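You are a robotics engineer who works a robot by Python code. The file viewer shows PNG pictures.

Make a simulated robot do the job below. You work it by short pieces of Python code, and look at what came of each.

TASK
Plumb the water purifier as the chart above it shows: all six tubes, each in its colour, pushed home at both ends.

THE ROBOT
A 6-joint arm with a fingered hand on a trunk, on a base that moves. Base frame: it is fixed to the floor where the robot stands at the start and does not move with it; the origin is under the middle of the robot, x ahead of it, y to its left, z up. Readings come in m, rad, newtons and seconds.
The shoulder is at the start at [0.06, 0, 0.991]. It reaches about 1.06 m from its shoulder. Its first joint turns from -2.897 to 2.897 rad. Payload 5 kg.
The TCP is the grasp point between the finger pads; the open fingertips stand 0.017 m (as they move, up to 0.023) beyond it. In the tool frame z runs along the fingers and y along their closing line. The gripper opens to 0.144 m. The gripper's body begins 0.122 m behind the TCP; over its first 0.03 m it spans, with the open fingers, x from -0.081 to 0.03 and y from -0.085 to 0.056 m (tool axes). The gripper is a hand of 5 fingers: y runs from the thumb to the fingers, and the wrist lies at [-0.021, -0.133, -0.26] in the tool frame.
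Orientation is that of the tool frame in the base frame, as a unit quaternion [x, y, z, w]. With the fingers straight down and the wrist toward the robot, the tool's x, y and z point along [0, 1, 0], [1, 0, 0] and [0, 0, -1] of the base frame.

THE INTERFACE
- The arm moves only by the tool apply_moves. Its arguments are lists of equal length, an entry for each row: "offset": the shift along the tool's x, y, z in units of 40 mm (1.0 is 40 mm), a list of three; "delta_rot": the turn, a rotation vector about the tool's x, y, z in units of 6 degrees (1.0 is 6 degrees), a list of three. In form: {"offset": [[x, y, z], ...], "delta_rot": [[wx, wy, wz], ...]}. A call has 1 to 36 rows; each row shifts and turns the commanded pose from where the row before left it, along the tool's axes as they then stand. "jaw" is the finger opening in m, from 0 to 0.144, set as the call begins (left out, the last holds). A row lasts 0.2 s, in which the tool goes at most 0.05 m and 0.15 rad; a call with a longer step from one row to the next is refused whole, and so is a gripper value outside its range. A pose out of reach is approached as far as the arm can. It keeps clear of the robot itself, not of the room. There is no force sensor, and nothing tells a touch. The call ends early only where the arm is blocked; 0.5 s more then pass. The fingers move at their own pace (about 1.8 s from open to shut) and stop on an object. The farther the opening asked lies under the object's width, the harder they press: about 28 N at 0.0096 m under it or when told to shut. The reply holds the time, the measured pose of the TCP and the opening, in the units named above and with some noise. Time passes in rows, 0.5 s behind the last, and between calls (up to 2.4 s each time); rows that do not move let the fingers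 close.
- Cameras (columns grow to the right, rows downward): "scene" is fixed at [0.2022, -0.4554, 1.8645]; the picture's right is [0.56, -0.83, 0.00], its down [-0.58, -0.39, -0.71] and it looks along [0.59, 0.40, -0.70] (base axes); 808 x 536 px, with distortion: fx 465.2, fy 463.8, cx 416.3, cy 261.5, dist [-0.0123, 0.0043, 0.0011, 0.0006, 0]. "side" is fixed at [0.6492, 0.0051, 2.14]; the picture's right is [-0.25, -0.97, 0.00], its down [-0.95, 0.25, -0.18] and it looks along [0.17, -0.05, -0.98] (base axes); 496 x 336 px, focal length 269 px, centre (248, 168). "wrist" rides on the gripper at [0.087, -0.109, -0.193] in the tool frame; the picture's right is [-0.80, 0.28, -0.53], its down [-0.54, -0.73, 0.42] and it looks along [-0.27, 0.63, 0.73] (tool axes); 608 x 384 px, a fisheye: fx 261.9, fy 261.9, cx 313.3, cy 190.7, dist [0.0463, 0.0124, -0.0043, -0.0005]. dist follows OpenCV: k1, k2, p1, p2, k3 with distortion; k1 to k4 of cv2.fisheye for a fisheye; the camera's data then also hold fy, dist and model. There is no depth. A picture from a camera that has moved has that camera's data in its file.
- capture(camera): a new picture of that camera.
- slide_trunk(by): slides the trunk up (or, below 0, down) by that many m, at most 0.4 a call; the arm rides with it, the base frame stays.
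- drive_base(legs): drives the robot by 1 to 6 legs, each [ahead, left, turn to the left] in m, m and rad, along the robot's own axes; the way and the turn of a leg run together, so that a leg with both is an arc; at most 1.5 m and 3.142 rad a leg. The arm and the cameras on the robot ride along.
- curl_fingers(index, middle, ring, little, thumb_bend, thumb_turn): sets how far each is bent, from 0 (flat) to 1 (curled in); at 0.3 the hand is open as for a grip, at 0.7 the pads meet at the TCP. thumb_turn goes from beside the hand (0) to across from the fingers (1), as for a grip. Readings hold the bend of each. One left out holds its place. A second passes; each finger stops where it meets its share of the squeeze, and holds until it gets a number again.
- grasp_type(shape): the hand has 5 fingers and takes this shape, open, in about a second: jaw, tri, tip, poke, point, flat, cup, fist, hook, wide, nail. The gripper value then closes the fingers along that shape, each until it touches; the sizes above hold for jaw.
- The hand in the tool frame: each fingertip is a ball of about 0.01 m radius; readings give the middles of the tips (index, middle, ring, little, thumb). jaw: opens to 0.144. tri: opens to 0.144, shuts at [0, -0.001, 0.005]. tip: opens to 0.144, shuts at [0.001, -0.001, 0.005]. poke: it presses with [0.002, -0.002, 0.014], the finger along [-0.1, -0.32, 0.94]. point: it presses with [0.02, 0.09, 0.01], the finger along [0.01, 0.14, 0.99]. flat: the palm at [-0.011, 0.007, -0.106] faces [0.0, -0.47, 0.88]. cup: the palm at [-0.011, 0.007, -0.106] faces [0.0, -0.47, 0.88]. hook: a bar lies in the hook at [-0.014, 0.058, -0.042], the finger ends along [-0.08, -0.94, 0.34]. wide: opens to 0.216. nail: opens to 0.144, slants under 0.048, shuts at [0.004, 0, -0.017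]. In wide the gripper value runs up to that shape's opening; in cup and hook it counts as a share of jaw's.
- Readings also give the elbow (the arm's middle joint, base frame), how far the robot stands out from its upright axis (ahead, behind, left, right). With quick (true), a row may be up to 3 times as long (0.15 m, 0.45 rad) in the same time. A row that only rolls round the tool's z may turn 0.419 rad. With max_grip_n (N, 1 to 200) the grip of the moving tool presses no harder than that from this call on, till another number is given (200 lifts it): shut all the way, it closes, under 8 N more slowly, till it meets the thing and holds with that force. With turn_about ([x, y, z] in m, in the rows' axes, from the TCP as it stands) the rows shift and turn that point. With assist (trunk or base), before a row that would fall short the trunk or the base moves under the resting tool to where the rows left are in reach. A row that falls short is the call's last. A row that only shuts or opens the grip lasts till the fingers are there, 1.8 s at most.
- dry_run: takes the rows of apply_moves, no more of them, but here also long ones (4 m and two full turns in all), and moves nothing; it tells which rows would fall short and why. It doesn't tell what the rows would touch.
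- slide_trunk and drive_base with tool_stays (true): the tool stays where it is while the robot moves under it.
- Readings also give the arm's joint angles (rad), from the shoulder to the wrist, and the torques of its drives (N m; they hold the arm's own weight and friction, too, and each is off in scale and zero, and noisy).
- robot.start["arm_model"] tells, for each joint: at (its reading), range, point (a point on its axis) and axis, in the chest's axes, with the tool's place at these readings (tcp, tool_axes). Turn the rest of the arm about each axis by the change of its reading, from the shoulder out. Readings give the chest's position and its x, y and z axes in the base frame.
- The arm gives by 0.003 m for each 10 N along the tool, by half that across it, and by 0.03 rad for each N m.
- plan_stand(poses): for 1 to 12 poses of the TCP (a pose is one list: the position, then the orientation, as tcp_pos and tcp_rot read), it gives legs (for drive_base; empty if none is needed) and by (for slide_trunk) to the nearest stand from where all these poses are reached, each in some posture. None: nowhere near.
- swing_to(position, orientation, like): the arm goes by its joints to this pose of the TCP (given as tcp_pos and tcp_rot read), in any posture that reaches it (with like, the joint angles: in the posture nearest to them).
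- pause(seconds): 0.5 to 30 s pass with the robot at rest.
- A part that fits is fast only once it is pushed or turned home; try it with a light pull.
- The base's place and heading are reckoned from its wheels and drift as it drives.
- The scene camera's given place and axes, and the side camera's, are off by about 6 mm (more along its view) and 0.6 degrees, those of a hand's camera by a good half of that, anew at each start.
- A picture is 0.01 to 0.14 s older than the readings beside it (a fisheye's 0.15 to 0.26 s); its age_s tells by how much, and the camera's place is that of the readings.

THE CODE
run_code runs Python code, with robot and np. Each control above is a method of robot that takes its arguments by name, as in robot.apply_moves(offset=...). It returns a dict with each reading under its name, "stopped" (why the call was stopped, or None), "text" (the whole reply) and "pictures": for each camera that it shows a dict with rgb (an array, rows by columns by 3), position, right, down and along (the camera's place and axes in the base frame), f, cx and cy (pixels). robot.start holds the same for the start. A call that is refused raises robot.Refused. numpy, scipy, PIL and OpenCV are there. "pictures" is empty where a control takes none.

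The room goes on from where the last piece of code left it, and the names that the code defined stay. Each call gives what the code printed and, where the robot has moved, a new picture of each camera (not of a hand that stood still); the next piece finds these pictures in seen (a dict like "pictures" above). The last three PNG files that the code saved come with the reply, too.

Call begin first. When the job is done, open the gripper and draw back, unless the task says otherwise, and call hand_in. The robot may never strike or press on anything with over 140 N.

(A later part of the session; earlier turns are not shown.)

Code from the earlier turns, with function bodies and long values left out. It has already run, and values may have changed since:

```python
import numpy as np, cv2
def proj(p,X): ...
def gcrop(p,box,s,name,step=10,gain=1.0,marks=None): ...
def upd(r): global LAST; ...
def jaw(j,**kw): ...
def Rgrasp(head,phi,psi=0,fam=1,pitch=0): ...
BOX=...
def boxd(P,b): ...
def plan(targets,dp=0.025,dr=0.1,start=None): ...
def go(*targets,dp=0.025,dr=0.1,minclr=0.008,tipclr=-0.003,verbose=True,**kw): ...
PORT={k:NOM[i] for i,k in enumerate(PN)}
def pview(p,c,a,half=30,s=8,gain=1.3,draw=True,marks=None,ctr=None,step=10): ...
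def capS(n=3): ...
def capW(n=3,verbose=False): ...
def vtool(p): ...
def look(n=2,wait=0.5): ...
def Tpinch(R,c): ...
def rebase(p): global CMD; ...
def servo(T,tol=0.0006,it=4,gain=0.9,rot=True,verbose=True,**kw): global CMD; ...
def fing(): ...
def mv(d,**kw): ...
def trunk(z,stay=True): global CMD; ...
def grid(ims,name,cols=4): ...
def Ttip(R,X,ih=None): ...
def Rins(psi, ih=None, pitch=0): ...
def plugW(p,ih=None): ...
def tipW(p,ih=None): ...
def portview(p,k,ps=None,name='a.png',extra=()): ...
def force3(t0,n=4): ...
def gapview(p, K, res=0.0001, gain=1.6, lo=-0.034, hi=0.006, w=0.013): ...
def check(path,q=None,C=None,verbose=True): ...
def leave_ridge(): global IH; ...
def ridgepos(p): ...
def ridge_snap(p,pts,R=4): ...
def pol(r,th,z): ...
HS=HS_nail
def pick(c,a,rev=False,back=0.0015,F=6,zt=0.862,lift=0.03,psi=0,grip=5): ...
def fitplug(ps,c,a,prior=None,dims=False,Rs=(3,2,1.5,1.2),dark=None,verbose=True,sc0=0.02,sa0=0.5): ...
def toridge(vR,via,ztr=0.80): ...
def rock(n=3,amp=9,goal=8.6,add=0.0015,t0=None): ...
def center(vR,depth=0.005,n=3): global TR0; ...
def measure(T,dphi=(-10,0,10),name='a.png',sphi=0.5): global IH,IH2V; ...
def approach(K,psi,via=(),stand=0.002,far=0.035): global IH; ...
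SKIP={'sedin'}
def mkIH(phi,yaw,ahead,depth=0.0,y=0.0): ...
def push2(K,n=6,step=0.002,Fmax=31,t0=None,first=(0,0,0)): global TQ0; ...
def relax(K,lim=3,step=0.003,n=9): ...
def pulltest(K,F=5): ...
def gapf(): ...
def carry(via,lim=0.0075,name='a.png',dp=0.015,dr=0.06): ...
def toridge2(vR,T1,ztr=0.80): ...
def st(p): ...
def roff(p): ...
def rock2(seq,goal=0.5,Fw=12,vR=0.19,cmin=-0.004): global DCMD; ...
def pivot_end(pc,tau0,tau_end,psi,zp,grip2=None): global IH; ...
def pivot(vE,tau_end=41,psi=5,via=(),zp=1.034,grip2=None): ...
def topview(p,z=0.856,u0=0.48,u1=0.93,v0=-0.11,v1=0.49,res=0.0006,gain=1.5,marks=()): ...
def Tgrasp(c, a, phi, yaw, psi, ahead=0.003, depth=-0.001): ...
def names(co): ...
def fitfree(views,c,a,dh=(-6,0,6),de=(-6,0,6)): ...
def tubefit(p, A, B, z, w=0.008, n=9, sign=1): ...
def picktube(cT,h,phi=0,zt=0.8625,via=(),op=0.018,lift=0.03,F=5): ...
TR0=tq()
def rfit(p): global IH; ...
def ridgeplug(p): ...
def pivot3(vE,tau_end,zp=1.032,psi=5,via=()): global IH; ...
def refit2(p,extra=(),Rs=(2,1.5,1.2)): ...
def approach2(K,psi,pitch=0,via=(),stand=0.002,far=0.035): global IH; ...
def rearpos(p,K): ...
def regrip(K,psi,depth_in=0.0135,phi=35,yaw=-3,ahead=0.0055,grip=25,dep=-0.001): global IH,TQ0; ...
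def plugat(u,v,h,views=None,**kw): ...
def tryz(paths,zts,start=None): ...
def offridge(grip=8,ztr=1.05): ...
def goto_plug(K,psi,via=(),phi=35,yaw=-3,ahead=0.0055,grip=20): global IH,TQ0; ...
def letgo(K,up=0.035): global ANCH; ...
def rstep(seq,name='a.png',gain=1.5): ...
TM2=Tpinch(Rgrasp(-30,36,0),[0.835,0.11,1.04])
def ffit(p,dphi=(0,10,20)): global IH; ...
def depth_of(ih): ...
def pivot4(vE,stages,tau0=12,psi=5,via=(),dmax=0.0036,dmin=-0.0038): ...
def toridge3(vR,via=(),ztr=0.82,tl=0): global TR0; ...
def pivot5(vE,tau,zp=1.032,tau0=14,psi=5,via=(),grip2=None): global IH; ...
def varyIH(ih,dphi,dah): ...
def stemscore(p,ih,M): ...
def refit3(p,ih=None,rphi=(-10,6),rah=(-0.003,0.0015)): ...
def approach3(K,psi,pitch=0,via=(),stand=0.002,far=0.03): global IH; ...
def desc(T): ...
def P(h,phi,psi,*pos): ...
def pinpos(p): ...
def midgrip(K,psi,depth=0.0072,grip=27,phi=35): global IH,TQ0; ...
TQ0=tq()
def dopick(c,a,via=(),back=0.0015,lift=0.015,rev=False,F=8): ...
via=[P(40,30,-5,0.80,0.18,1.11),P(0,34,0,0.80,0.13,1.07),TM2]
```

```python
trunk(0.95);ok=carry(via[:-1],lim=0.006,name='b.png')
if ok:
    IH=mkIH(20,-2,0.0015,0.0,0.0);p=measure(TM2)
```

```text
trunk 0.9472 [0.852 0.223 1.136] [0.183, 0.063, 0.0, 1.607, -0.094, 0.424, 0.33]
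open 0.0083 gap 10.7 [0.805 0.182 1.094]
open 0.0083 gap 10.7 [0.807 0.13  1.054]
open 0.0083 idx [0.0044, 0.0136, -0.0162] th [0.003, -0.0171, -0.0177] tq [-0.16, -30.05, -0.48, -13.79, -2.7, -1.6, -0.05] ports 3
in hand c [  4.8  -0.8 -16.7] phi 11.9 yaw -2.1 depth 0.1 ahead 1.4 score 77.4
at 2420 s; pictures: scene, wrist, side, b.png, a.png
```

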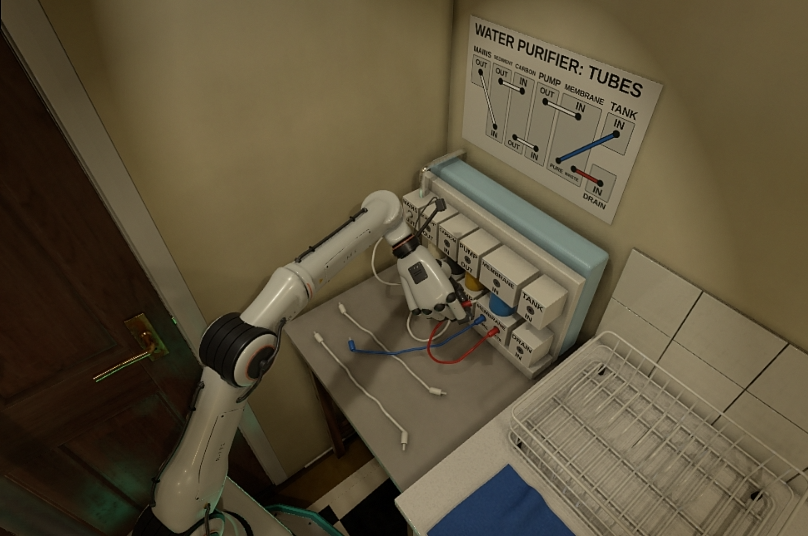

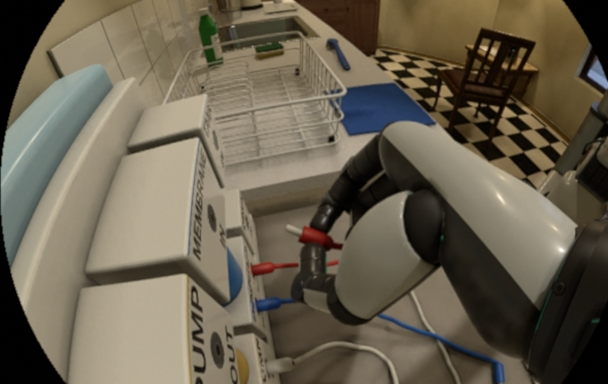

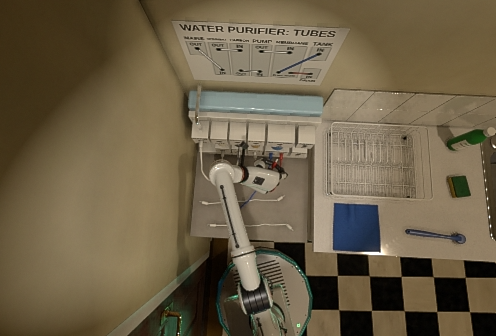

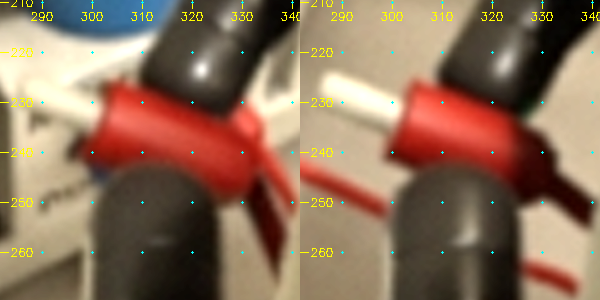

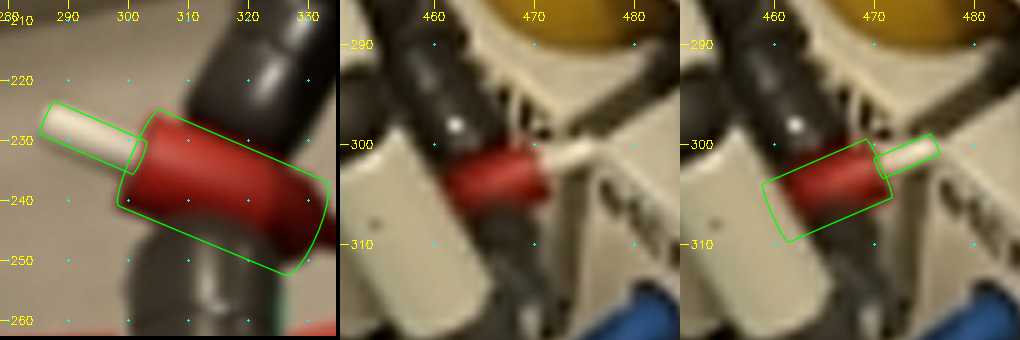

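```python
trunk(1.07)
pivot5(0.125,41,via=[Tpinch(Rgrasp(-10,20,3),[0.845,0.12,1.03])],grip2=10)
p=measure(TM2)
```

```text
trunk 1.0707 [0.844 0.107 1.022] [-0.028, 0.67, 0.0, 1.248, -1.414, 1.805, 2.281]
servo 0 left mm [ 0.9 -0.  -1.6] deg [0.26 0.34 0.03] ports 2
pinch [0.8951 0.1259 1.0314] open 2.9 gap 3.1
open 0.0017 idx [0.0042, 0.0105, -0.0156] th [0.0039, -0.0129, -0.0177] tq [-0.49, -31.75, -0.6, -13.63, -2.69, -0.52, -0.16] ports 3
in hand c [  5.4  -1.  -16.8] phi 32.1 yaw 0.5 depth -0.9 ahead 1.7 score 65.8
at 2438 s; pictures: scene, wrist, side, b.png, a.png
```

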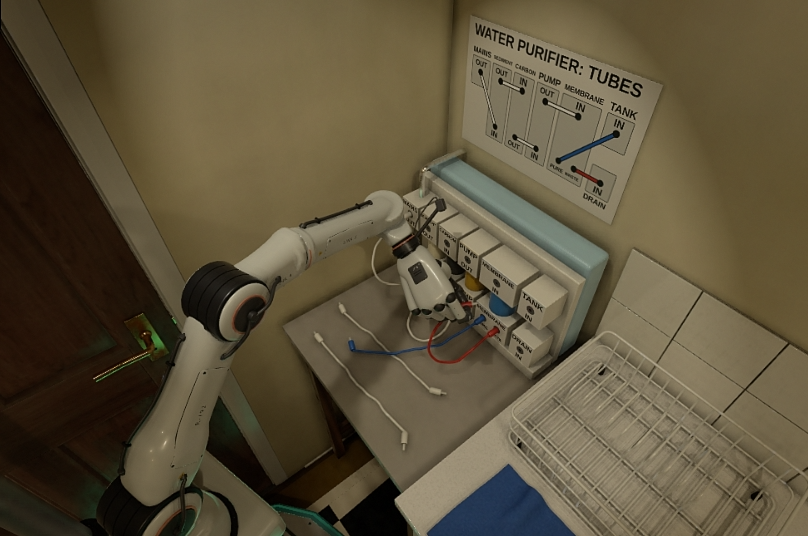

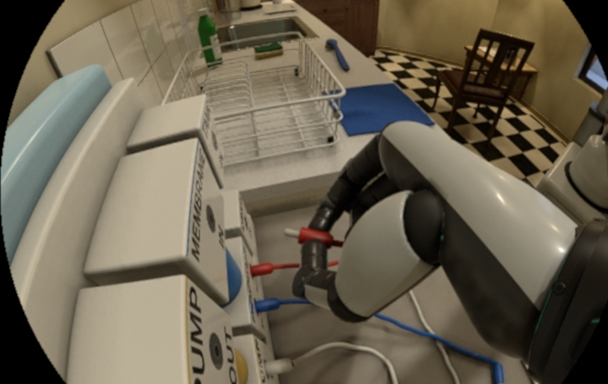

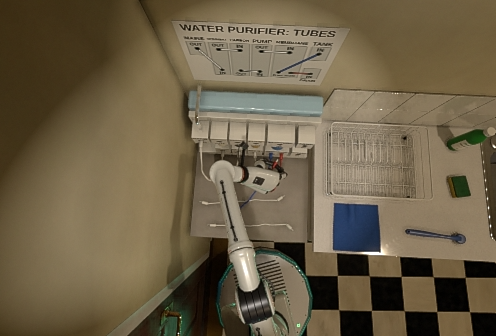

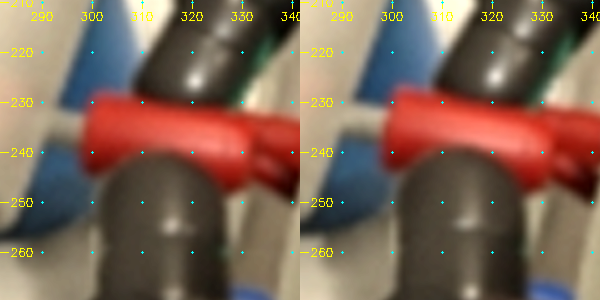

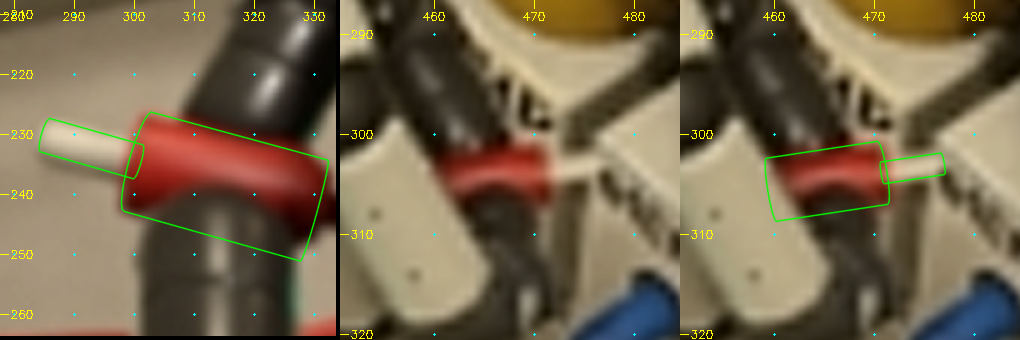

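```python
K='drain'
for psi in (5,10,15):
    R=Rins(psi,pitch=1);check(plan([P(-15,33,5,0.845,0.03,1.0),Ttip(R,PORT[K]-[0.03,0,0]),Ttip(R,PORT[K]+[0.012,0,0])]))
    T=Ttip(R,PORT[K]+[0.012,0,0]);Pw=HS[:,:3]@T[:3,:3].T+T[:3,3];print(psi,[(b,round(float((boxd(Pw,BOX[b])-HS[:,3]).min()),3)) for b in ('counter','rack','table')])
```

```text
{'err': np.float64(0.0), 'margin': np.float64(0.56), 'maxdq': np.float64(0.14), 'minq6': np.float64(0.77), 'q': array([ 0.28,  0.63,  1.57, -1.24,  0.81,  2.34]), 'tips': (0.0061, 'itip', 'pur', 9), 'body': (0.0078, 'iDIP', 'pur', 9)}
tether 0.116
5 [('counter', 0.02), ('rack', 0.037), ('table', 0.057)]
{'err': np.float64(0.0), 'margin': np.float64(0.63), 'maxdq': np.float64(0.14), 'minq6': np.float64(0.7), 'q': array([ 0.31,  0.61,  1.57, -1.1 ,  0.74,  2.27]), 'tips': (0.0061, 'itip', 'pur', 9), 'body': (0.0078, 'iDIP', 'pur', 9)}
tether 0.116
10 [('counter', 0.013), ('rack', 0.035), ('table', 0.054)]
{'err': np.float64(0.0), 'margin': np.float64(0.67), 'maxdq': np.float64(0.15), 'minq6': np.float64(0.63), 'q': array([ 0.34,  0.6 ,  1.56, -0.94,  0.69,  2.17]), 'tips': (0.0061, 'itip', 'pur', 9), 'body': (0.007, 'iPIP', 'counter', 9)}
tether 0.116
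15 [('counter', 0.007), ('rack', 0.033), ('table', 0.051)]
at 2438 s; pictures: none, as the robot has not moved
```

```python
p=approach3(K,8,pitch=1,via=[P(-15,33,5,0.845,0.03,1.0)])
```

```text
{'err': np.float64(0.0), 'margin': np.float64(0.6), 'maxdq': np.float64(0.14), 'minq6': np.float64(0.72), 'q': array([ 0.3 ,  0.61,  1.58, -1.16,  0.76,  2.3 ]), 'tips': (0.0081, 'itip', 'pur', 9), 'body': (0.0098, 'iDIP', 'pur', 9)}
tether 0.116
stem fit dphi 1.0 dahead 0.3 score 152
servo 0 left mm [-0.9 -0.3 -0.4] deg [ 0.08 -0.15  0.  ] ports 2
stem fit dphi 0.5 dahead 1.2 score 113
servo 1 left mm [-0.3 -0.1  0.6] deg [ 0.17 -0.17 -0.1 ] ports 2
locate [('tank', 0.97), ('drain', 0.96)] corr mm [ 0.5  0.5 -0.1] deg [-0.01  0.03 -0.01] res [0.  0.4]
tip-port [-1.7  0.2 -0.7] pitch 0.3 open 0.0021 idx [0.0056, 0.0103, -0.016] th [0.0026, -0.0125, -0.0182] tq [-0.59, -30.55, -0.85, -14.15, -1.64, -0.51, -0.05]
at 2446 s; pictures: scene, wrist, side, a.png, b.png
```

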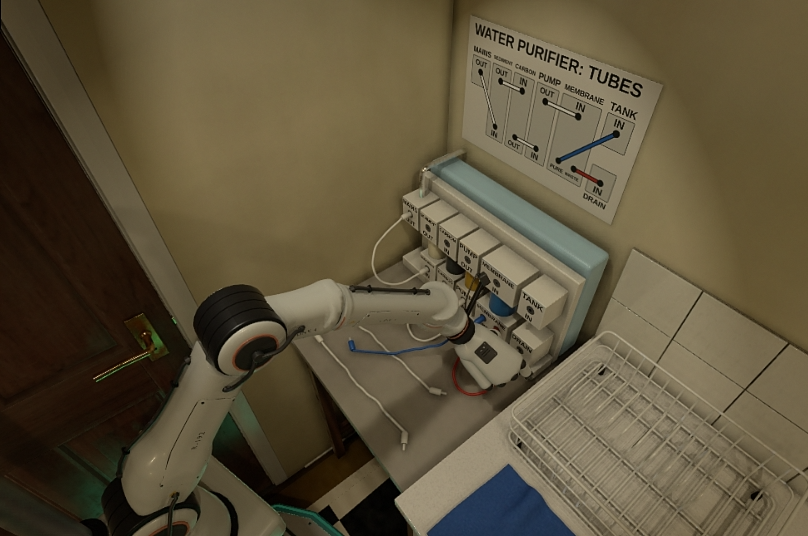

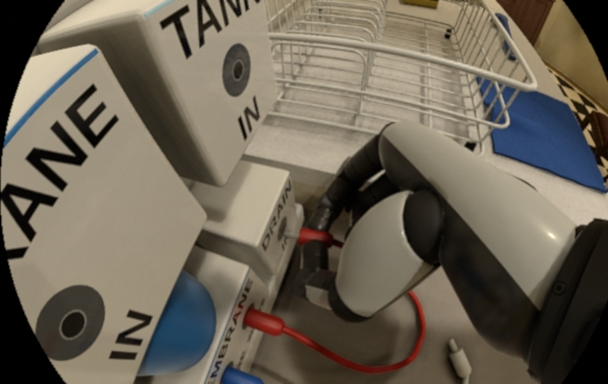

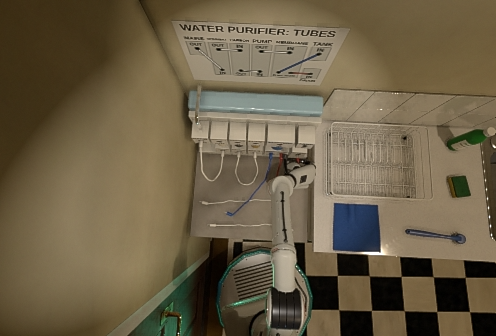

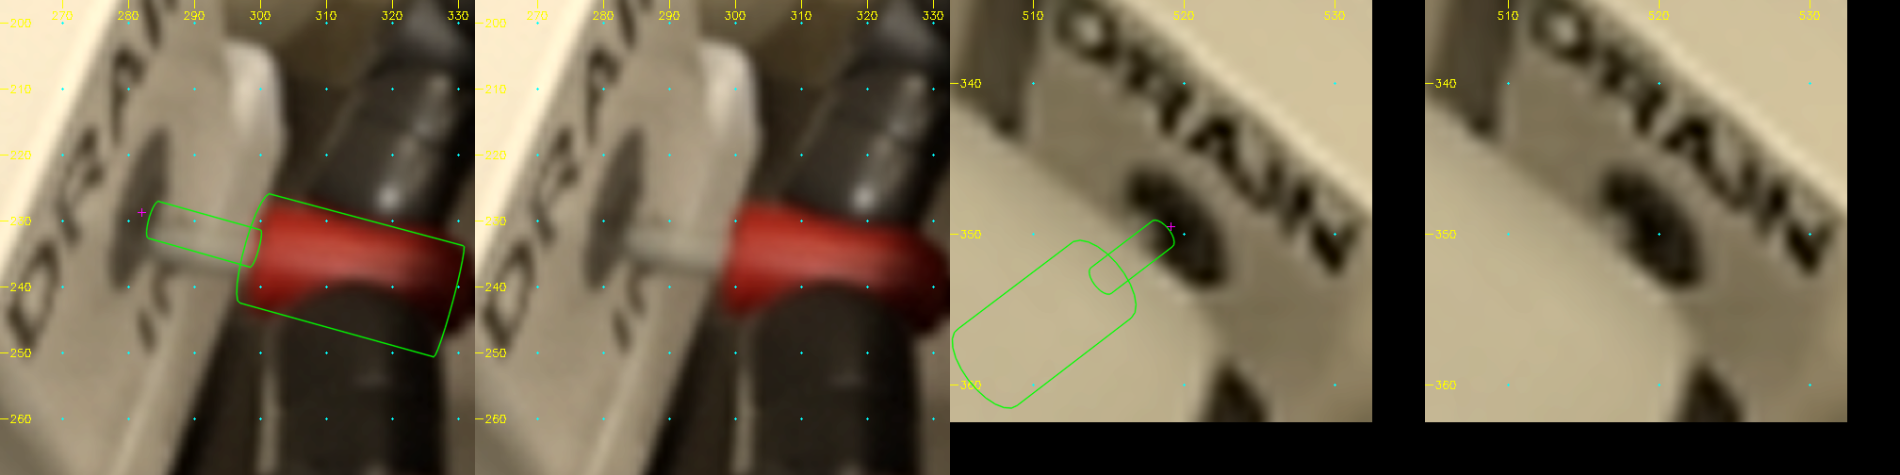

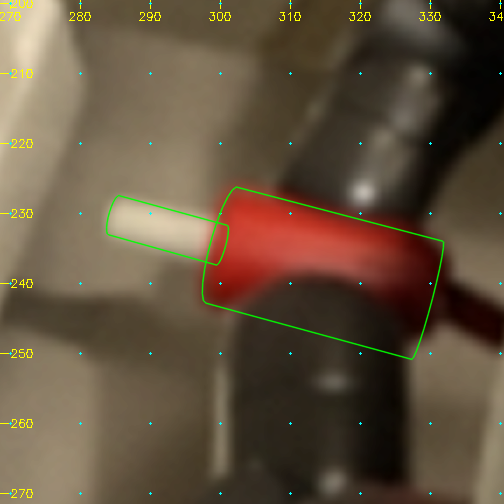

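```python
imA=pview(p,*plugW(p),30,8,gain=1.5);psA=capS(10)
rebase(p);mv([-0.012,0,0],dp=0.006);p=look(4);ps=capS(10);print(fing(),np.round((tipW(p)-PORT[K])*1000,1))
cs=proj(ps,PORT[K]);c_w,a_w=plugW(p)
D=np.clip(128+3*(psA['rgb'].astype(float)-ps['rgb']),0,255).astype(np.uint8)
grid([imA,pview(p,c_w,a_w,30,8,gain=1.5),pview(ps,c_w,a_w,15,16,gain=1.5,ctr=cs),pview(ps,c_w,a_w,15,16,gain=1.5,ctr=cs,draw=False),pview(psA,c_w,a_w,15,16,gain=1.5,ctr=cs,draw=False),gcrop(D,(int(cs[0]-15),int(cs[1]-15),int(cs[0]-15)+30,int(cs[1]-15)+30),16,None)],'a.png',3)
```

```text
open 0.0021 idx [0.005, 0.0103, -0.0162] th [0.0026, -0.0125, -0.0182] tq [-0.14, -29.71, -1.49, -13.85, -1.56, -0.47, -0.06] [-13.8   1.8  -0.3]
at 2447 s; pictures: scene, wrist, side, a.png
```

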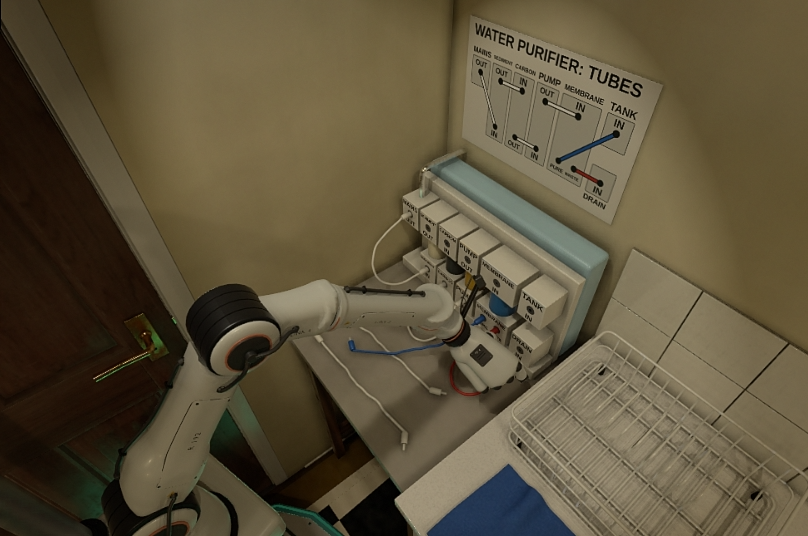

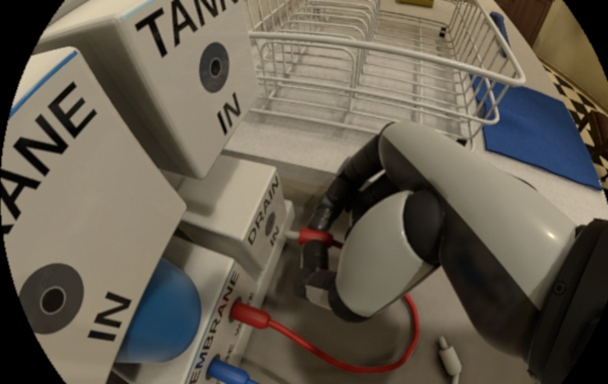

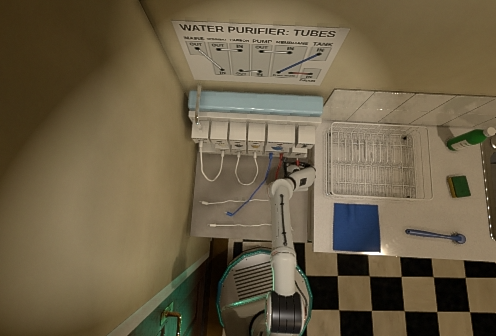

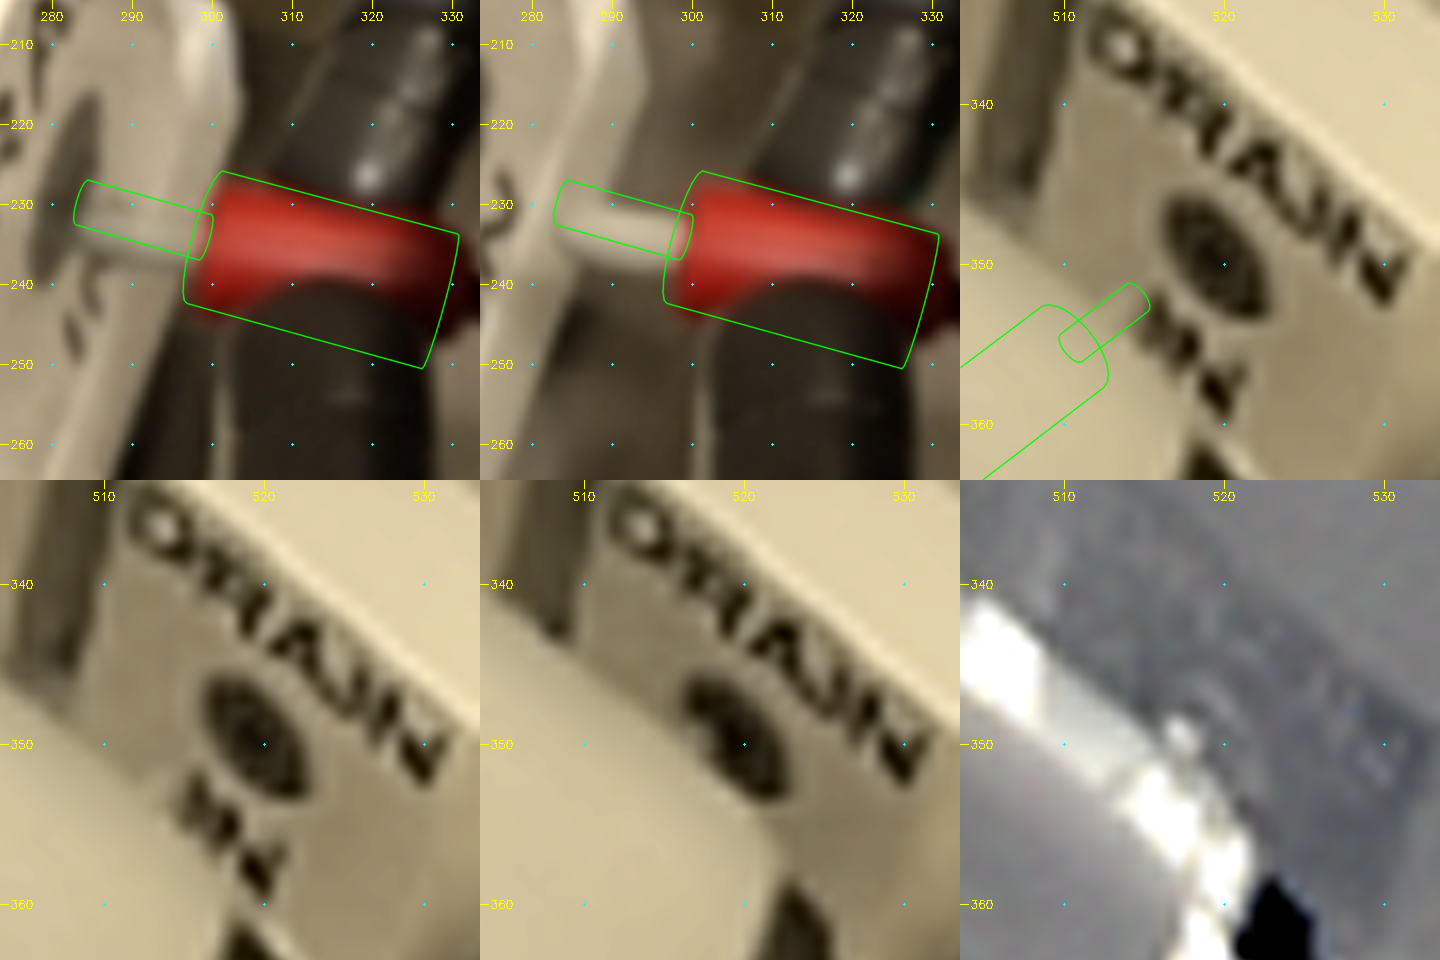

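```python
def refity(p,ih=None):
    ih=ih or IH;M=vtool(p)
    def var(dy,dw,dh):
        a1=ih[1]+[0,np.radians(dw),0];a1/=np.linalg.norm(a1);return (ih[0]+[0,dy,0]+a1*dh,a1)
    best=max((stemscore(p,var(y,w,h),M)-0.02*w*w,y,w,h) for y in np.arange(-0.0024,0.0025,0.0003) for w in np.arange(-8,8.1,1) for h in np.arange(-0.0018,0.0013,0.0006))
    print('score %.0f dy %.1f dyaw %.0f dah %.1f'%(best[0],best[1]*1000,best[2],best[3]*1000));return var(*best[1:])
IH=refity(p);im=pview(p,*plugW(p),30,8,gain=1.5);grid([im],'b.png')
R=Rins(8,pitch=1);T=Ttip(R,PORT[K]-[0.008,0,0]);go(T,dp=0.004,dr=0.03,verbose=False,minclr=0.002);p=servo(T,minclr=0.002,it=2)
T=Ttip(R,PORT[K]-[0.002,0,0]);go(T,dp=0.004,verbose=False,minclr=0.002);p=servo(T,minclr=0.002,it=3,tol=0.0004)
p=capW(3,True);print('tip-port',np.round((tipW(p)-PORT[K])*1000,1),fing());portview(p,K,capS(8))
```

```text
score 133 dy -0.6 dyaw -4 dah -1.8
servo 1 left mm [ 0.  -0.4 -0.2] deg [-0.19 -0.06 -0.13] ports 2
servo 3 left mm [ 1.  -1.4 -0.9] deg [-0.17 -0.03 -0.09] ports 2
locate [('tank', 0.98), ('drain', 0.94)] corr mm [ 0.7  1.7 -1.8] deg [-0.06  0.05 -0.03] res [0.1 0.7]
tip-port [-3.   1.4  0.9] open 0.0024 idx [0.005, 0.0103, -0.0162] th [0.0044, -0.0127, -0.0182] tq [-0.68, -31.23, -1.74, -14.35, -1.75, -0.49, -0.16]
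at 2455 s; pictures: scene, wrist, side, b.png, a.png
```

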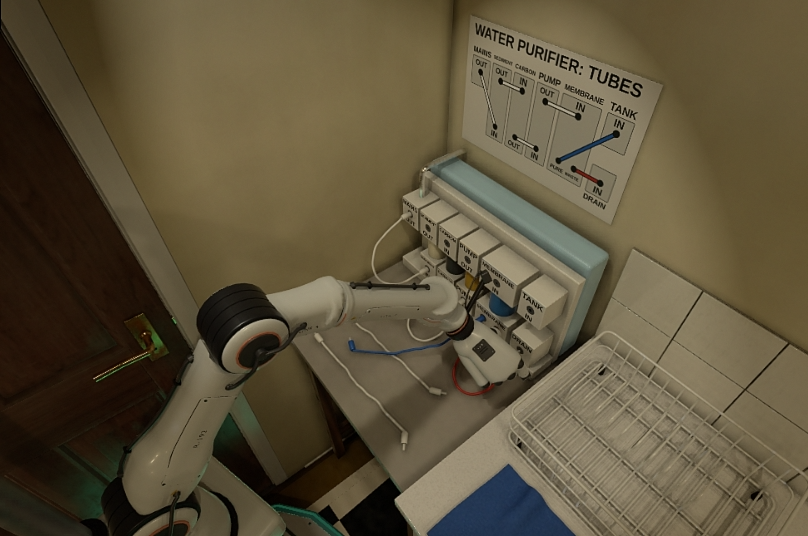

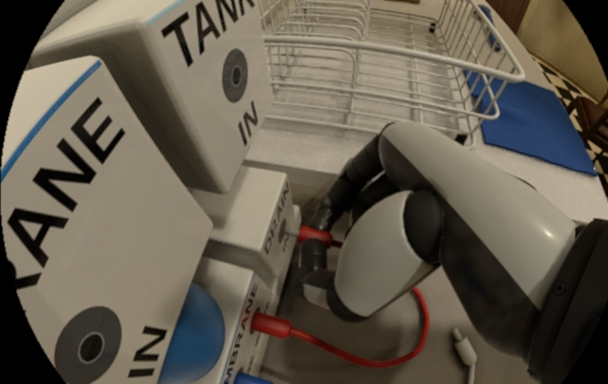

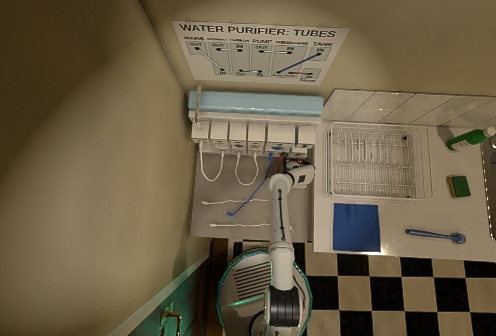

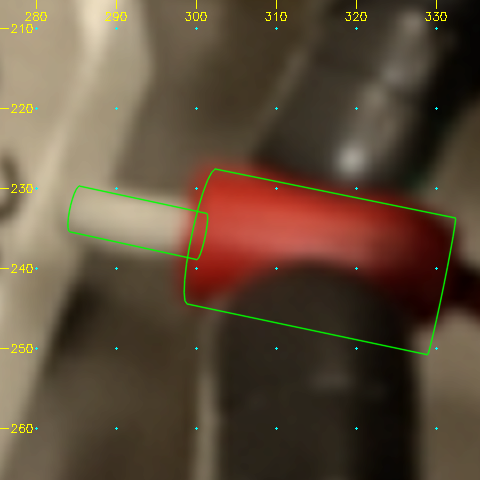

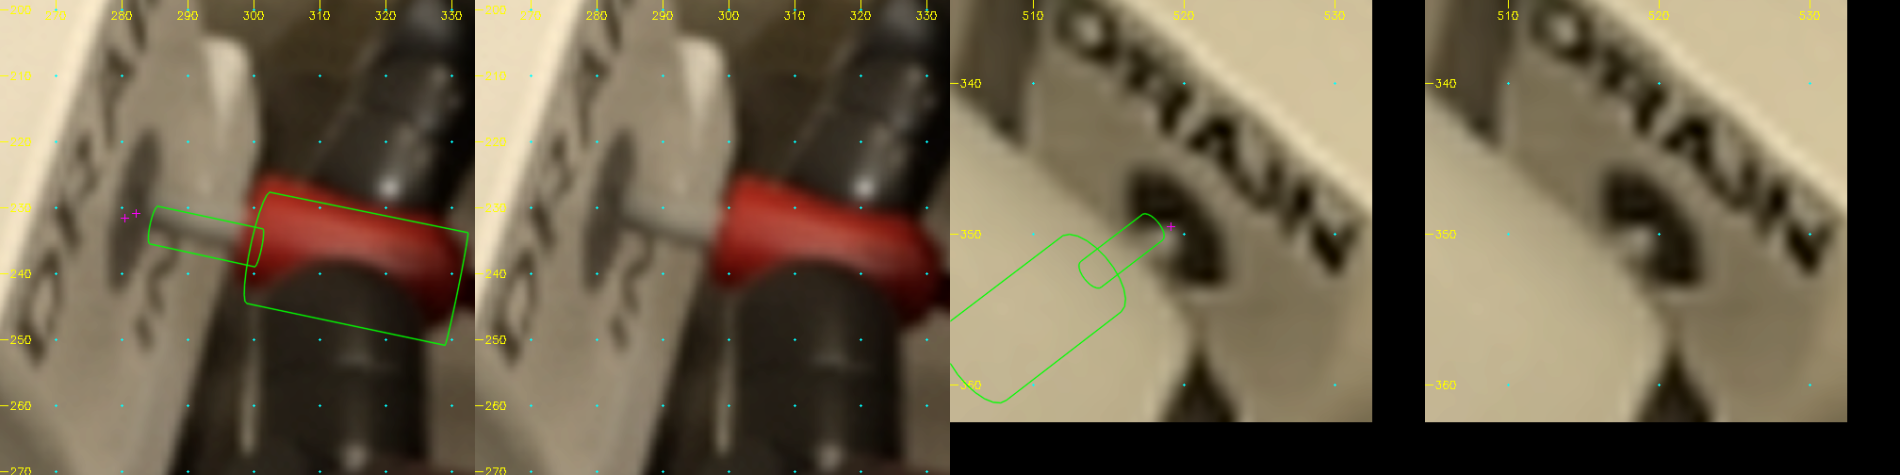

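```python
IH=refity(p);print(np.round((tipW(p)-PORT[K])*1000,1));rebase(p)
p=push2(K,n=4,step=0.0016,Fmax=4,first=(0,0.0006,0));print(force3(TQ0,2))
```

```text
score 123 dy 1.8 dyaw 5 dah 1.2
[-2.  -2.8  0.3]
0 [-0.6 -3.5 -0.2] F -0.1 open 0.0024 x 0.005 0.0044
1 [ 1.  -4.2 -0.3] F -0.8 open 0.0024 x 0.005 0.0044
2 [ 2.5 -3.  -0.1] F -0.0 open 0.0026 x 0.005 0.0029
3 [ 4.5 -4.5 -0.7] F 2.5 open 0.0023 x 0.005 0.0029
(array([-2.2,  0.3, -0.4]), array([0.6, 0.4, 0.6]))
at 2460 s; pictures: scene, wrist, side, a.png
```

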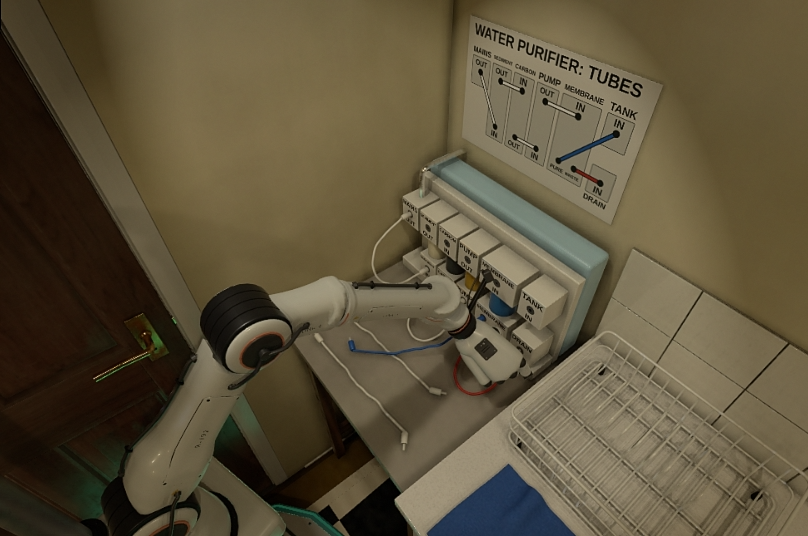

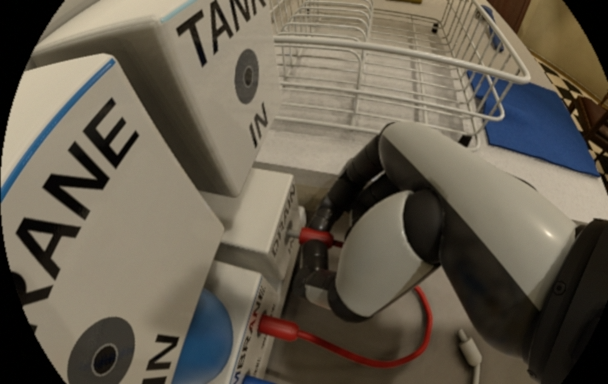

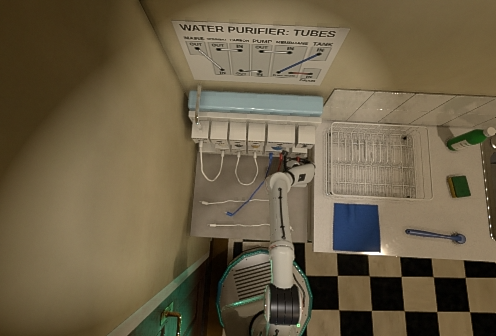

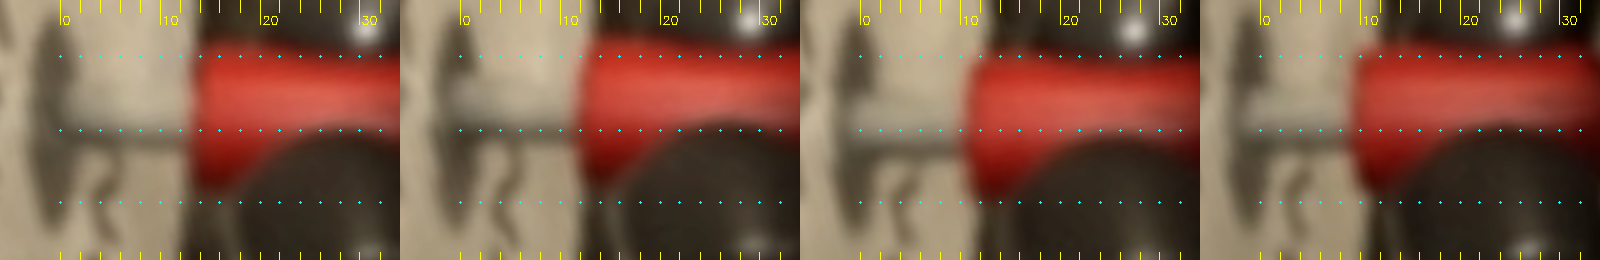

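```python
SKIP.add(K)
p=push2(K,n=3,step=0.0014,Fmax=6,t0=1,first=(0,0.0005,0.0004));print(force3(TQ0,2),pinpos(p));grid([gapview(p,K,lo=-0.042)],'b.png')
```

```text
0 [ 5.2 -4.1 -0.8] F 4.0 open 0.0023 x 0.005 0.0029
1 [ 5.6 -3.4 -1.1] F 4.6 open 0.0024 x 0.005 0.0029
2 [ 7.2 -3.6 -1.4] F 4.8 open 0.0026 x 0.005 0.0029
(array([-4.7, -0.4,  0.8]), array([0.6, 0.4, 0.6])) [-21.8  -0.3  -2.4]
at 2464 s; pictures: scene, wrist, side, a.png, b.png
```

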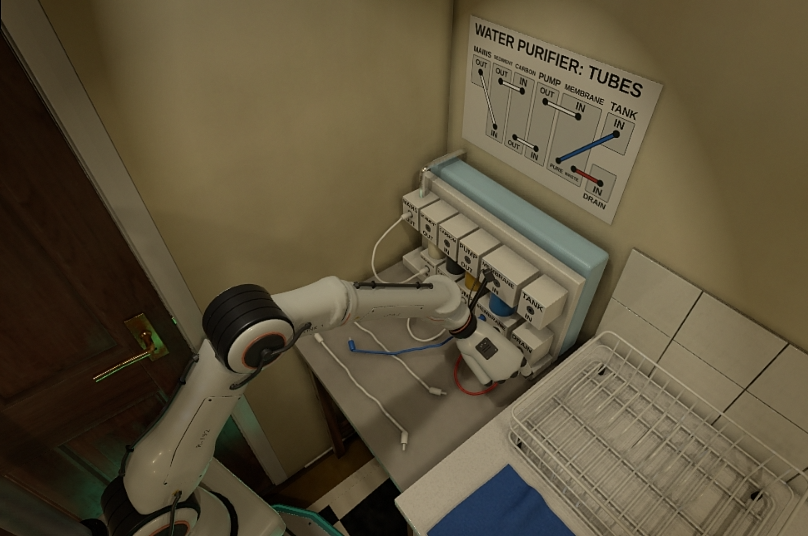

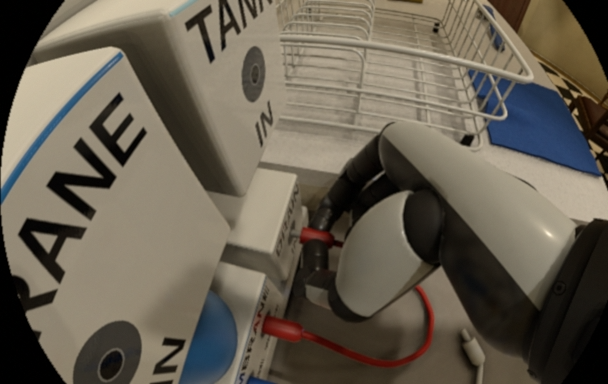

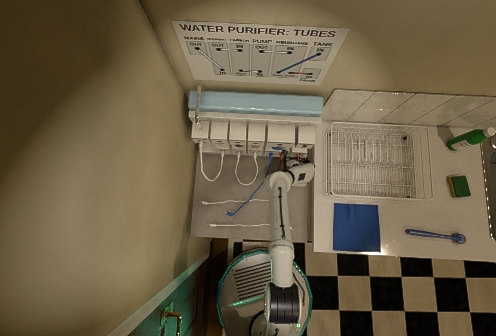

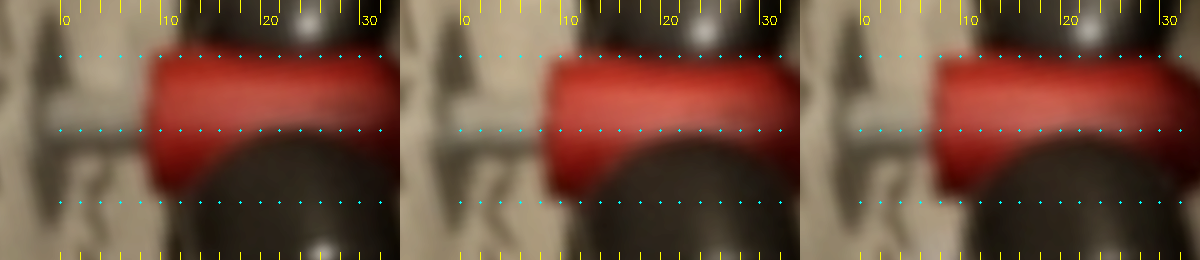

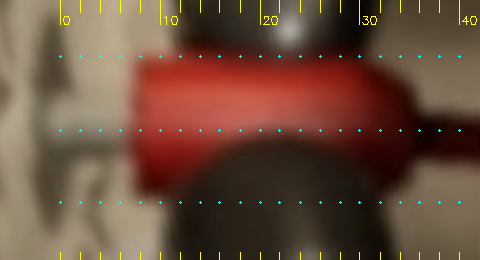

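```python
jaw(0.0,max_grip_n=14);upd(robot.pause(seconds=0.7))
p=push2(K,n=4,step=0.0014,Fmax=8,t0=1,first=(0,0,0.0004));print(force3(TQ0,2),pinpos(p));grid([gapview(p,K,lo=-0.042)],'b.png')
```

```text
0 [ 8.1 -3.5 -1.7] F 5.5 open 0.0033 x 0.005 0.0042
1 [ 8.9 -3.6 -1.2] F 8.0 open 0.0033 x 0.005 0.0039
2 [10.3 -3.8 -1.3] F 10.4 open 0.0033 x 0.005 0.0039
(array([-9.4, -1.1, -0.8]), array([0.6, 0.4, 0.6])) [-18.8  -0.3  -2.1]
at 2469 s; pictures: scene, wrist, side, a.png, b.png
```

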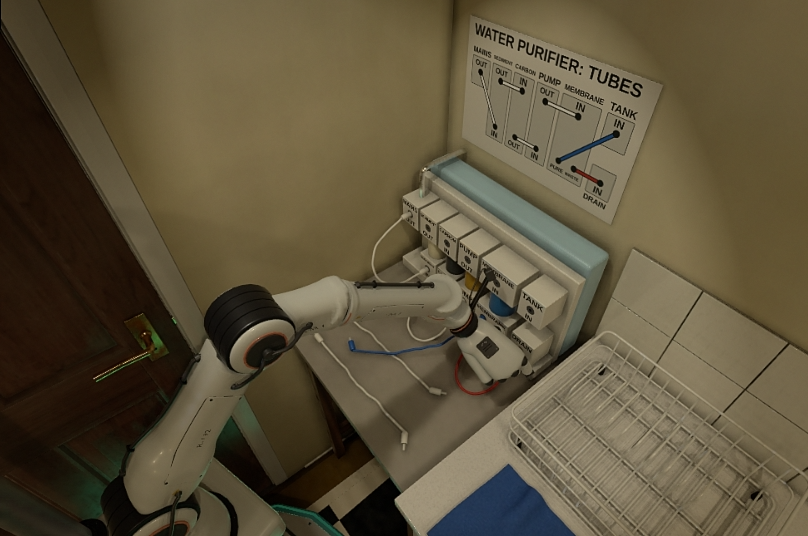

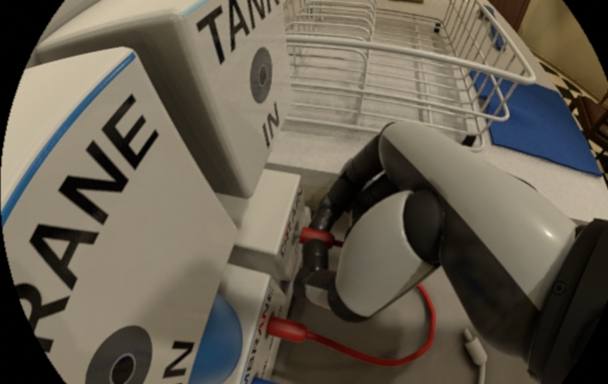

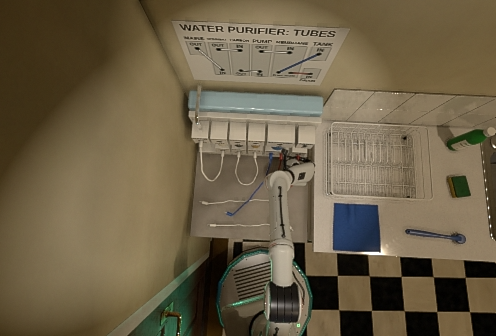

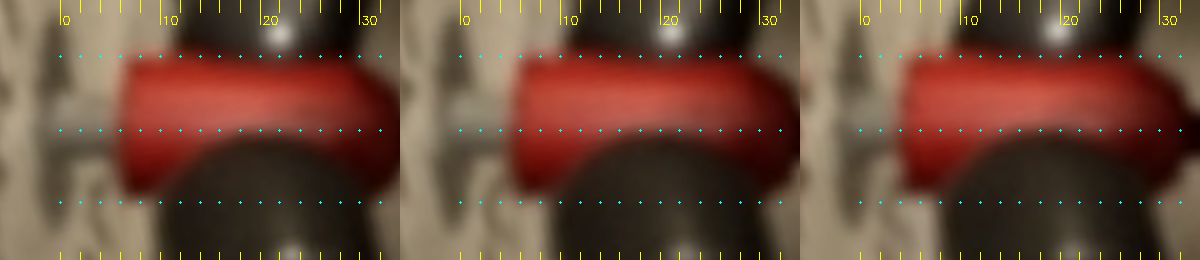

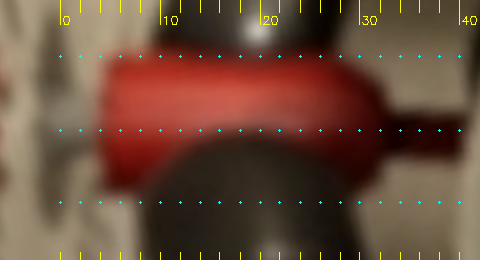

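```python
jaw(0.0,max_grip_n=20);upd(robot.pause(seconds=0.7))
p=push2(K,n=6,step=0.0015,Fmax=17,t0=1);print(force3(TQ0,2),pinpos(p));grid([gapview(p,K,lo=-0.042)],'b.png')
```

```text
0 [11.3 -4.1 -1. ] F 11.1 open 0.0025 x 0.005 0.0036
1 [11.8 -4.4 -1. ] F 11.9 open 0.002 x 0.005 0.001
2 [12.2 -3.3 -0.3] F 15.8 open 0.0023 x 0.005 0.0017
3 [15.6 -3.7 -1. ] F 10.5 open 0.0024 x 0.005 0.0034
4 [16.  -3.6 -1. ] F 13.4 open 0.0024 x 0.005 0.0034
5 [16.1 -3.5 -0.7] F 17.1 open 0.0027 x 0.0049 0.0016
(array([-16.1,  -1.9,  -0.3]), array([0.6, 0.4, 0.6])) [-12.9  -0.   -1.6]
at 2477 s; pictures: scene, wrist, side, a.png, b.png
```

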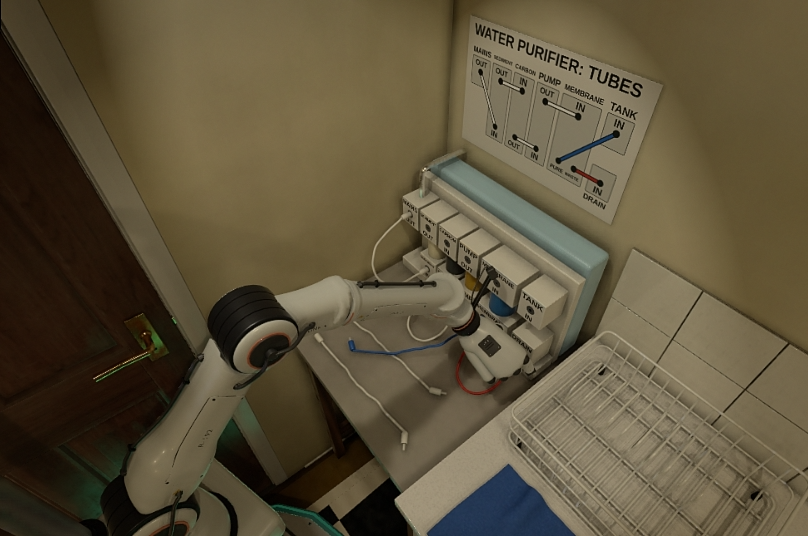

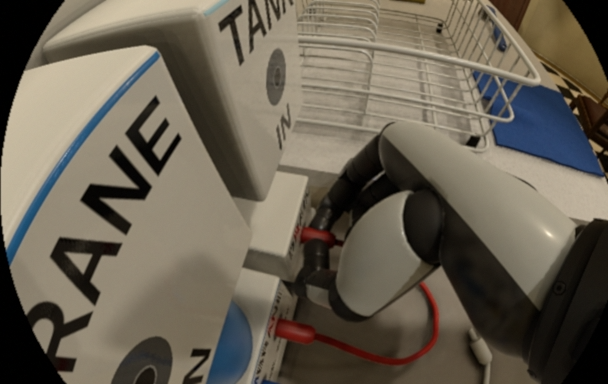

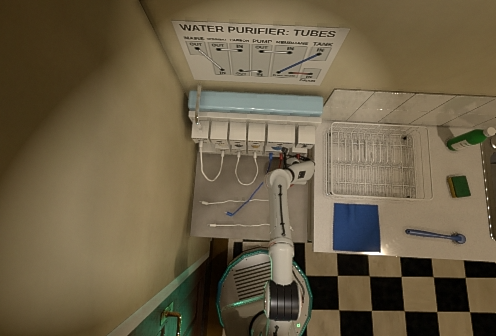

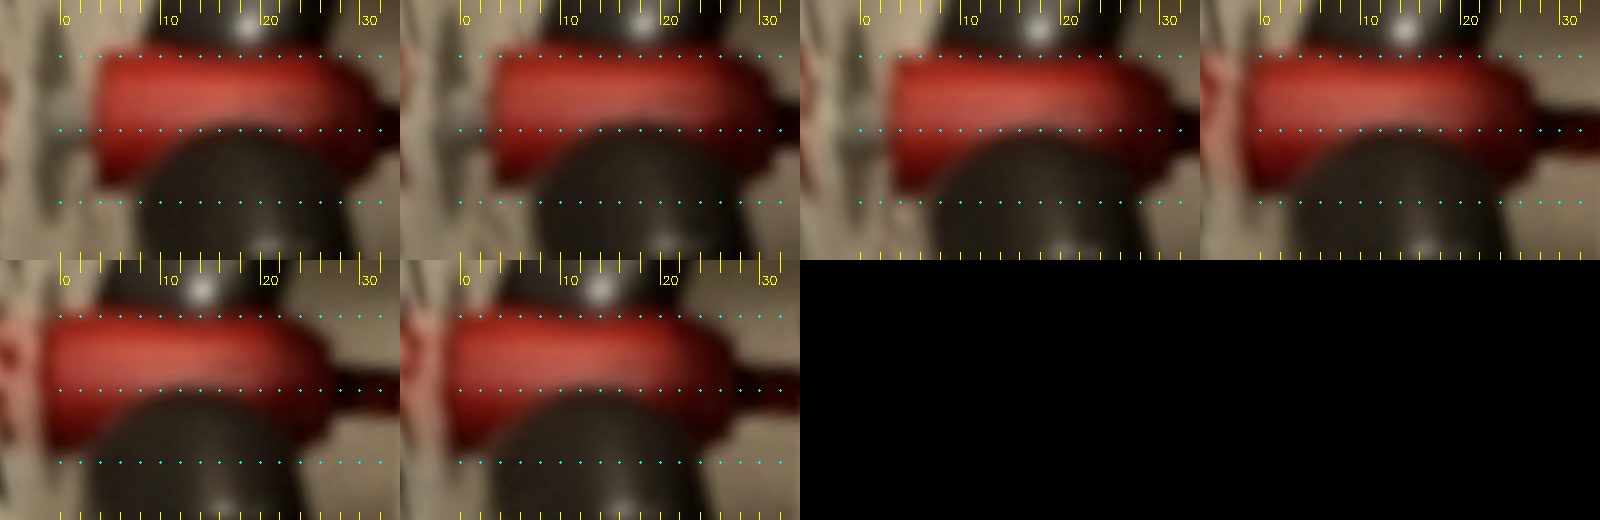

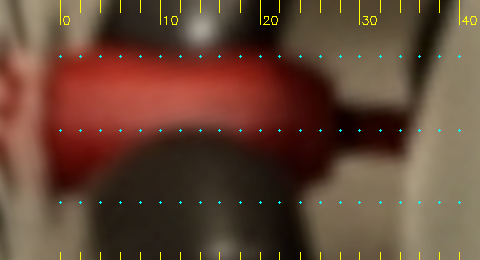

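```python
p=regrip(K,8);p=push2(K,n=6,step=0.0016,Fmax=17,t0=1);print(force3(TQ0,2),pinpos(p))
p,ims=letgo(K);grid(ims,'c.png')
```

```text
11.5 6.0 -1.1 
servo 3 left mm [-0.3  1.6  1.1] deg [-0.26 -0.08 -0.  ] ports 1
open 0.0081 idx [0.006, 0.0129, -0.0159] th [0.0035, -0.0155, -0.0186] tq [-0.56, -30.81, -0.97, -13.89, -1.62, -0.34, -0.2] (array([ 0.9, -0.8,  0.6]), array([0.6, 0.4, 0.6]))
0 [14.  -1.5 -1.2] F 4.4 open 0.0081 x 0.006 0.0035
1 [13.9 -0.8 -1. ] F 5.7 open 0.0085 x 0.006 0.0035
2 [14.2 -0.7 -1. ] F 9.1 open 0.0086 x 0.006 0.0017
3 [14.5 -0.9 -1.2] F 10.5 open 0.009 x 0.0056 0.0017
4 [15.  -1.  -1.3] F 12.6 open 0.0093 x 0.0056 0.0017
5 [16.3 -1.3 -1.1] F 17.1 open 0.0099 x 0.0056 0.0008
(array([-18.5,  -0.5,   2.5]), array([0.6, 0.4, 0.6])) [-16.1  -0.9  -2.4]
11.7 3.3
at 2503 s; pictures: scene, wrist, side, b.png, a.png, c.png
```

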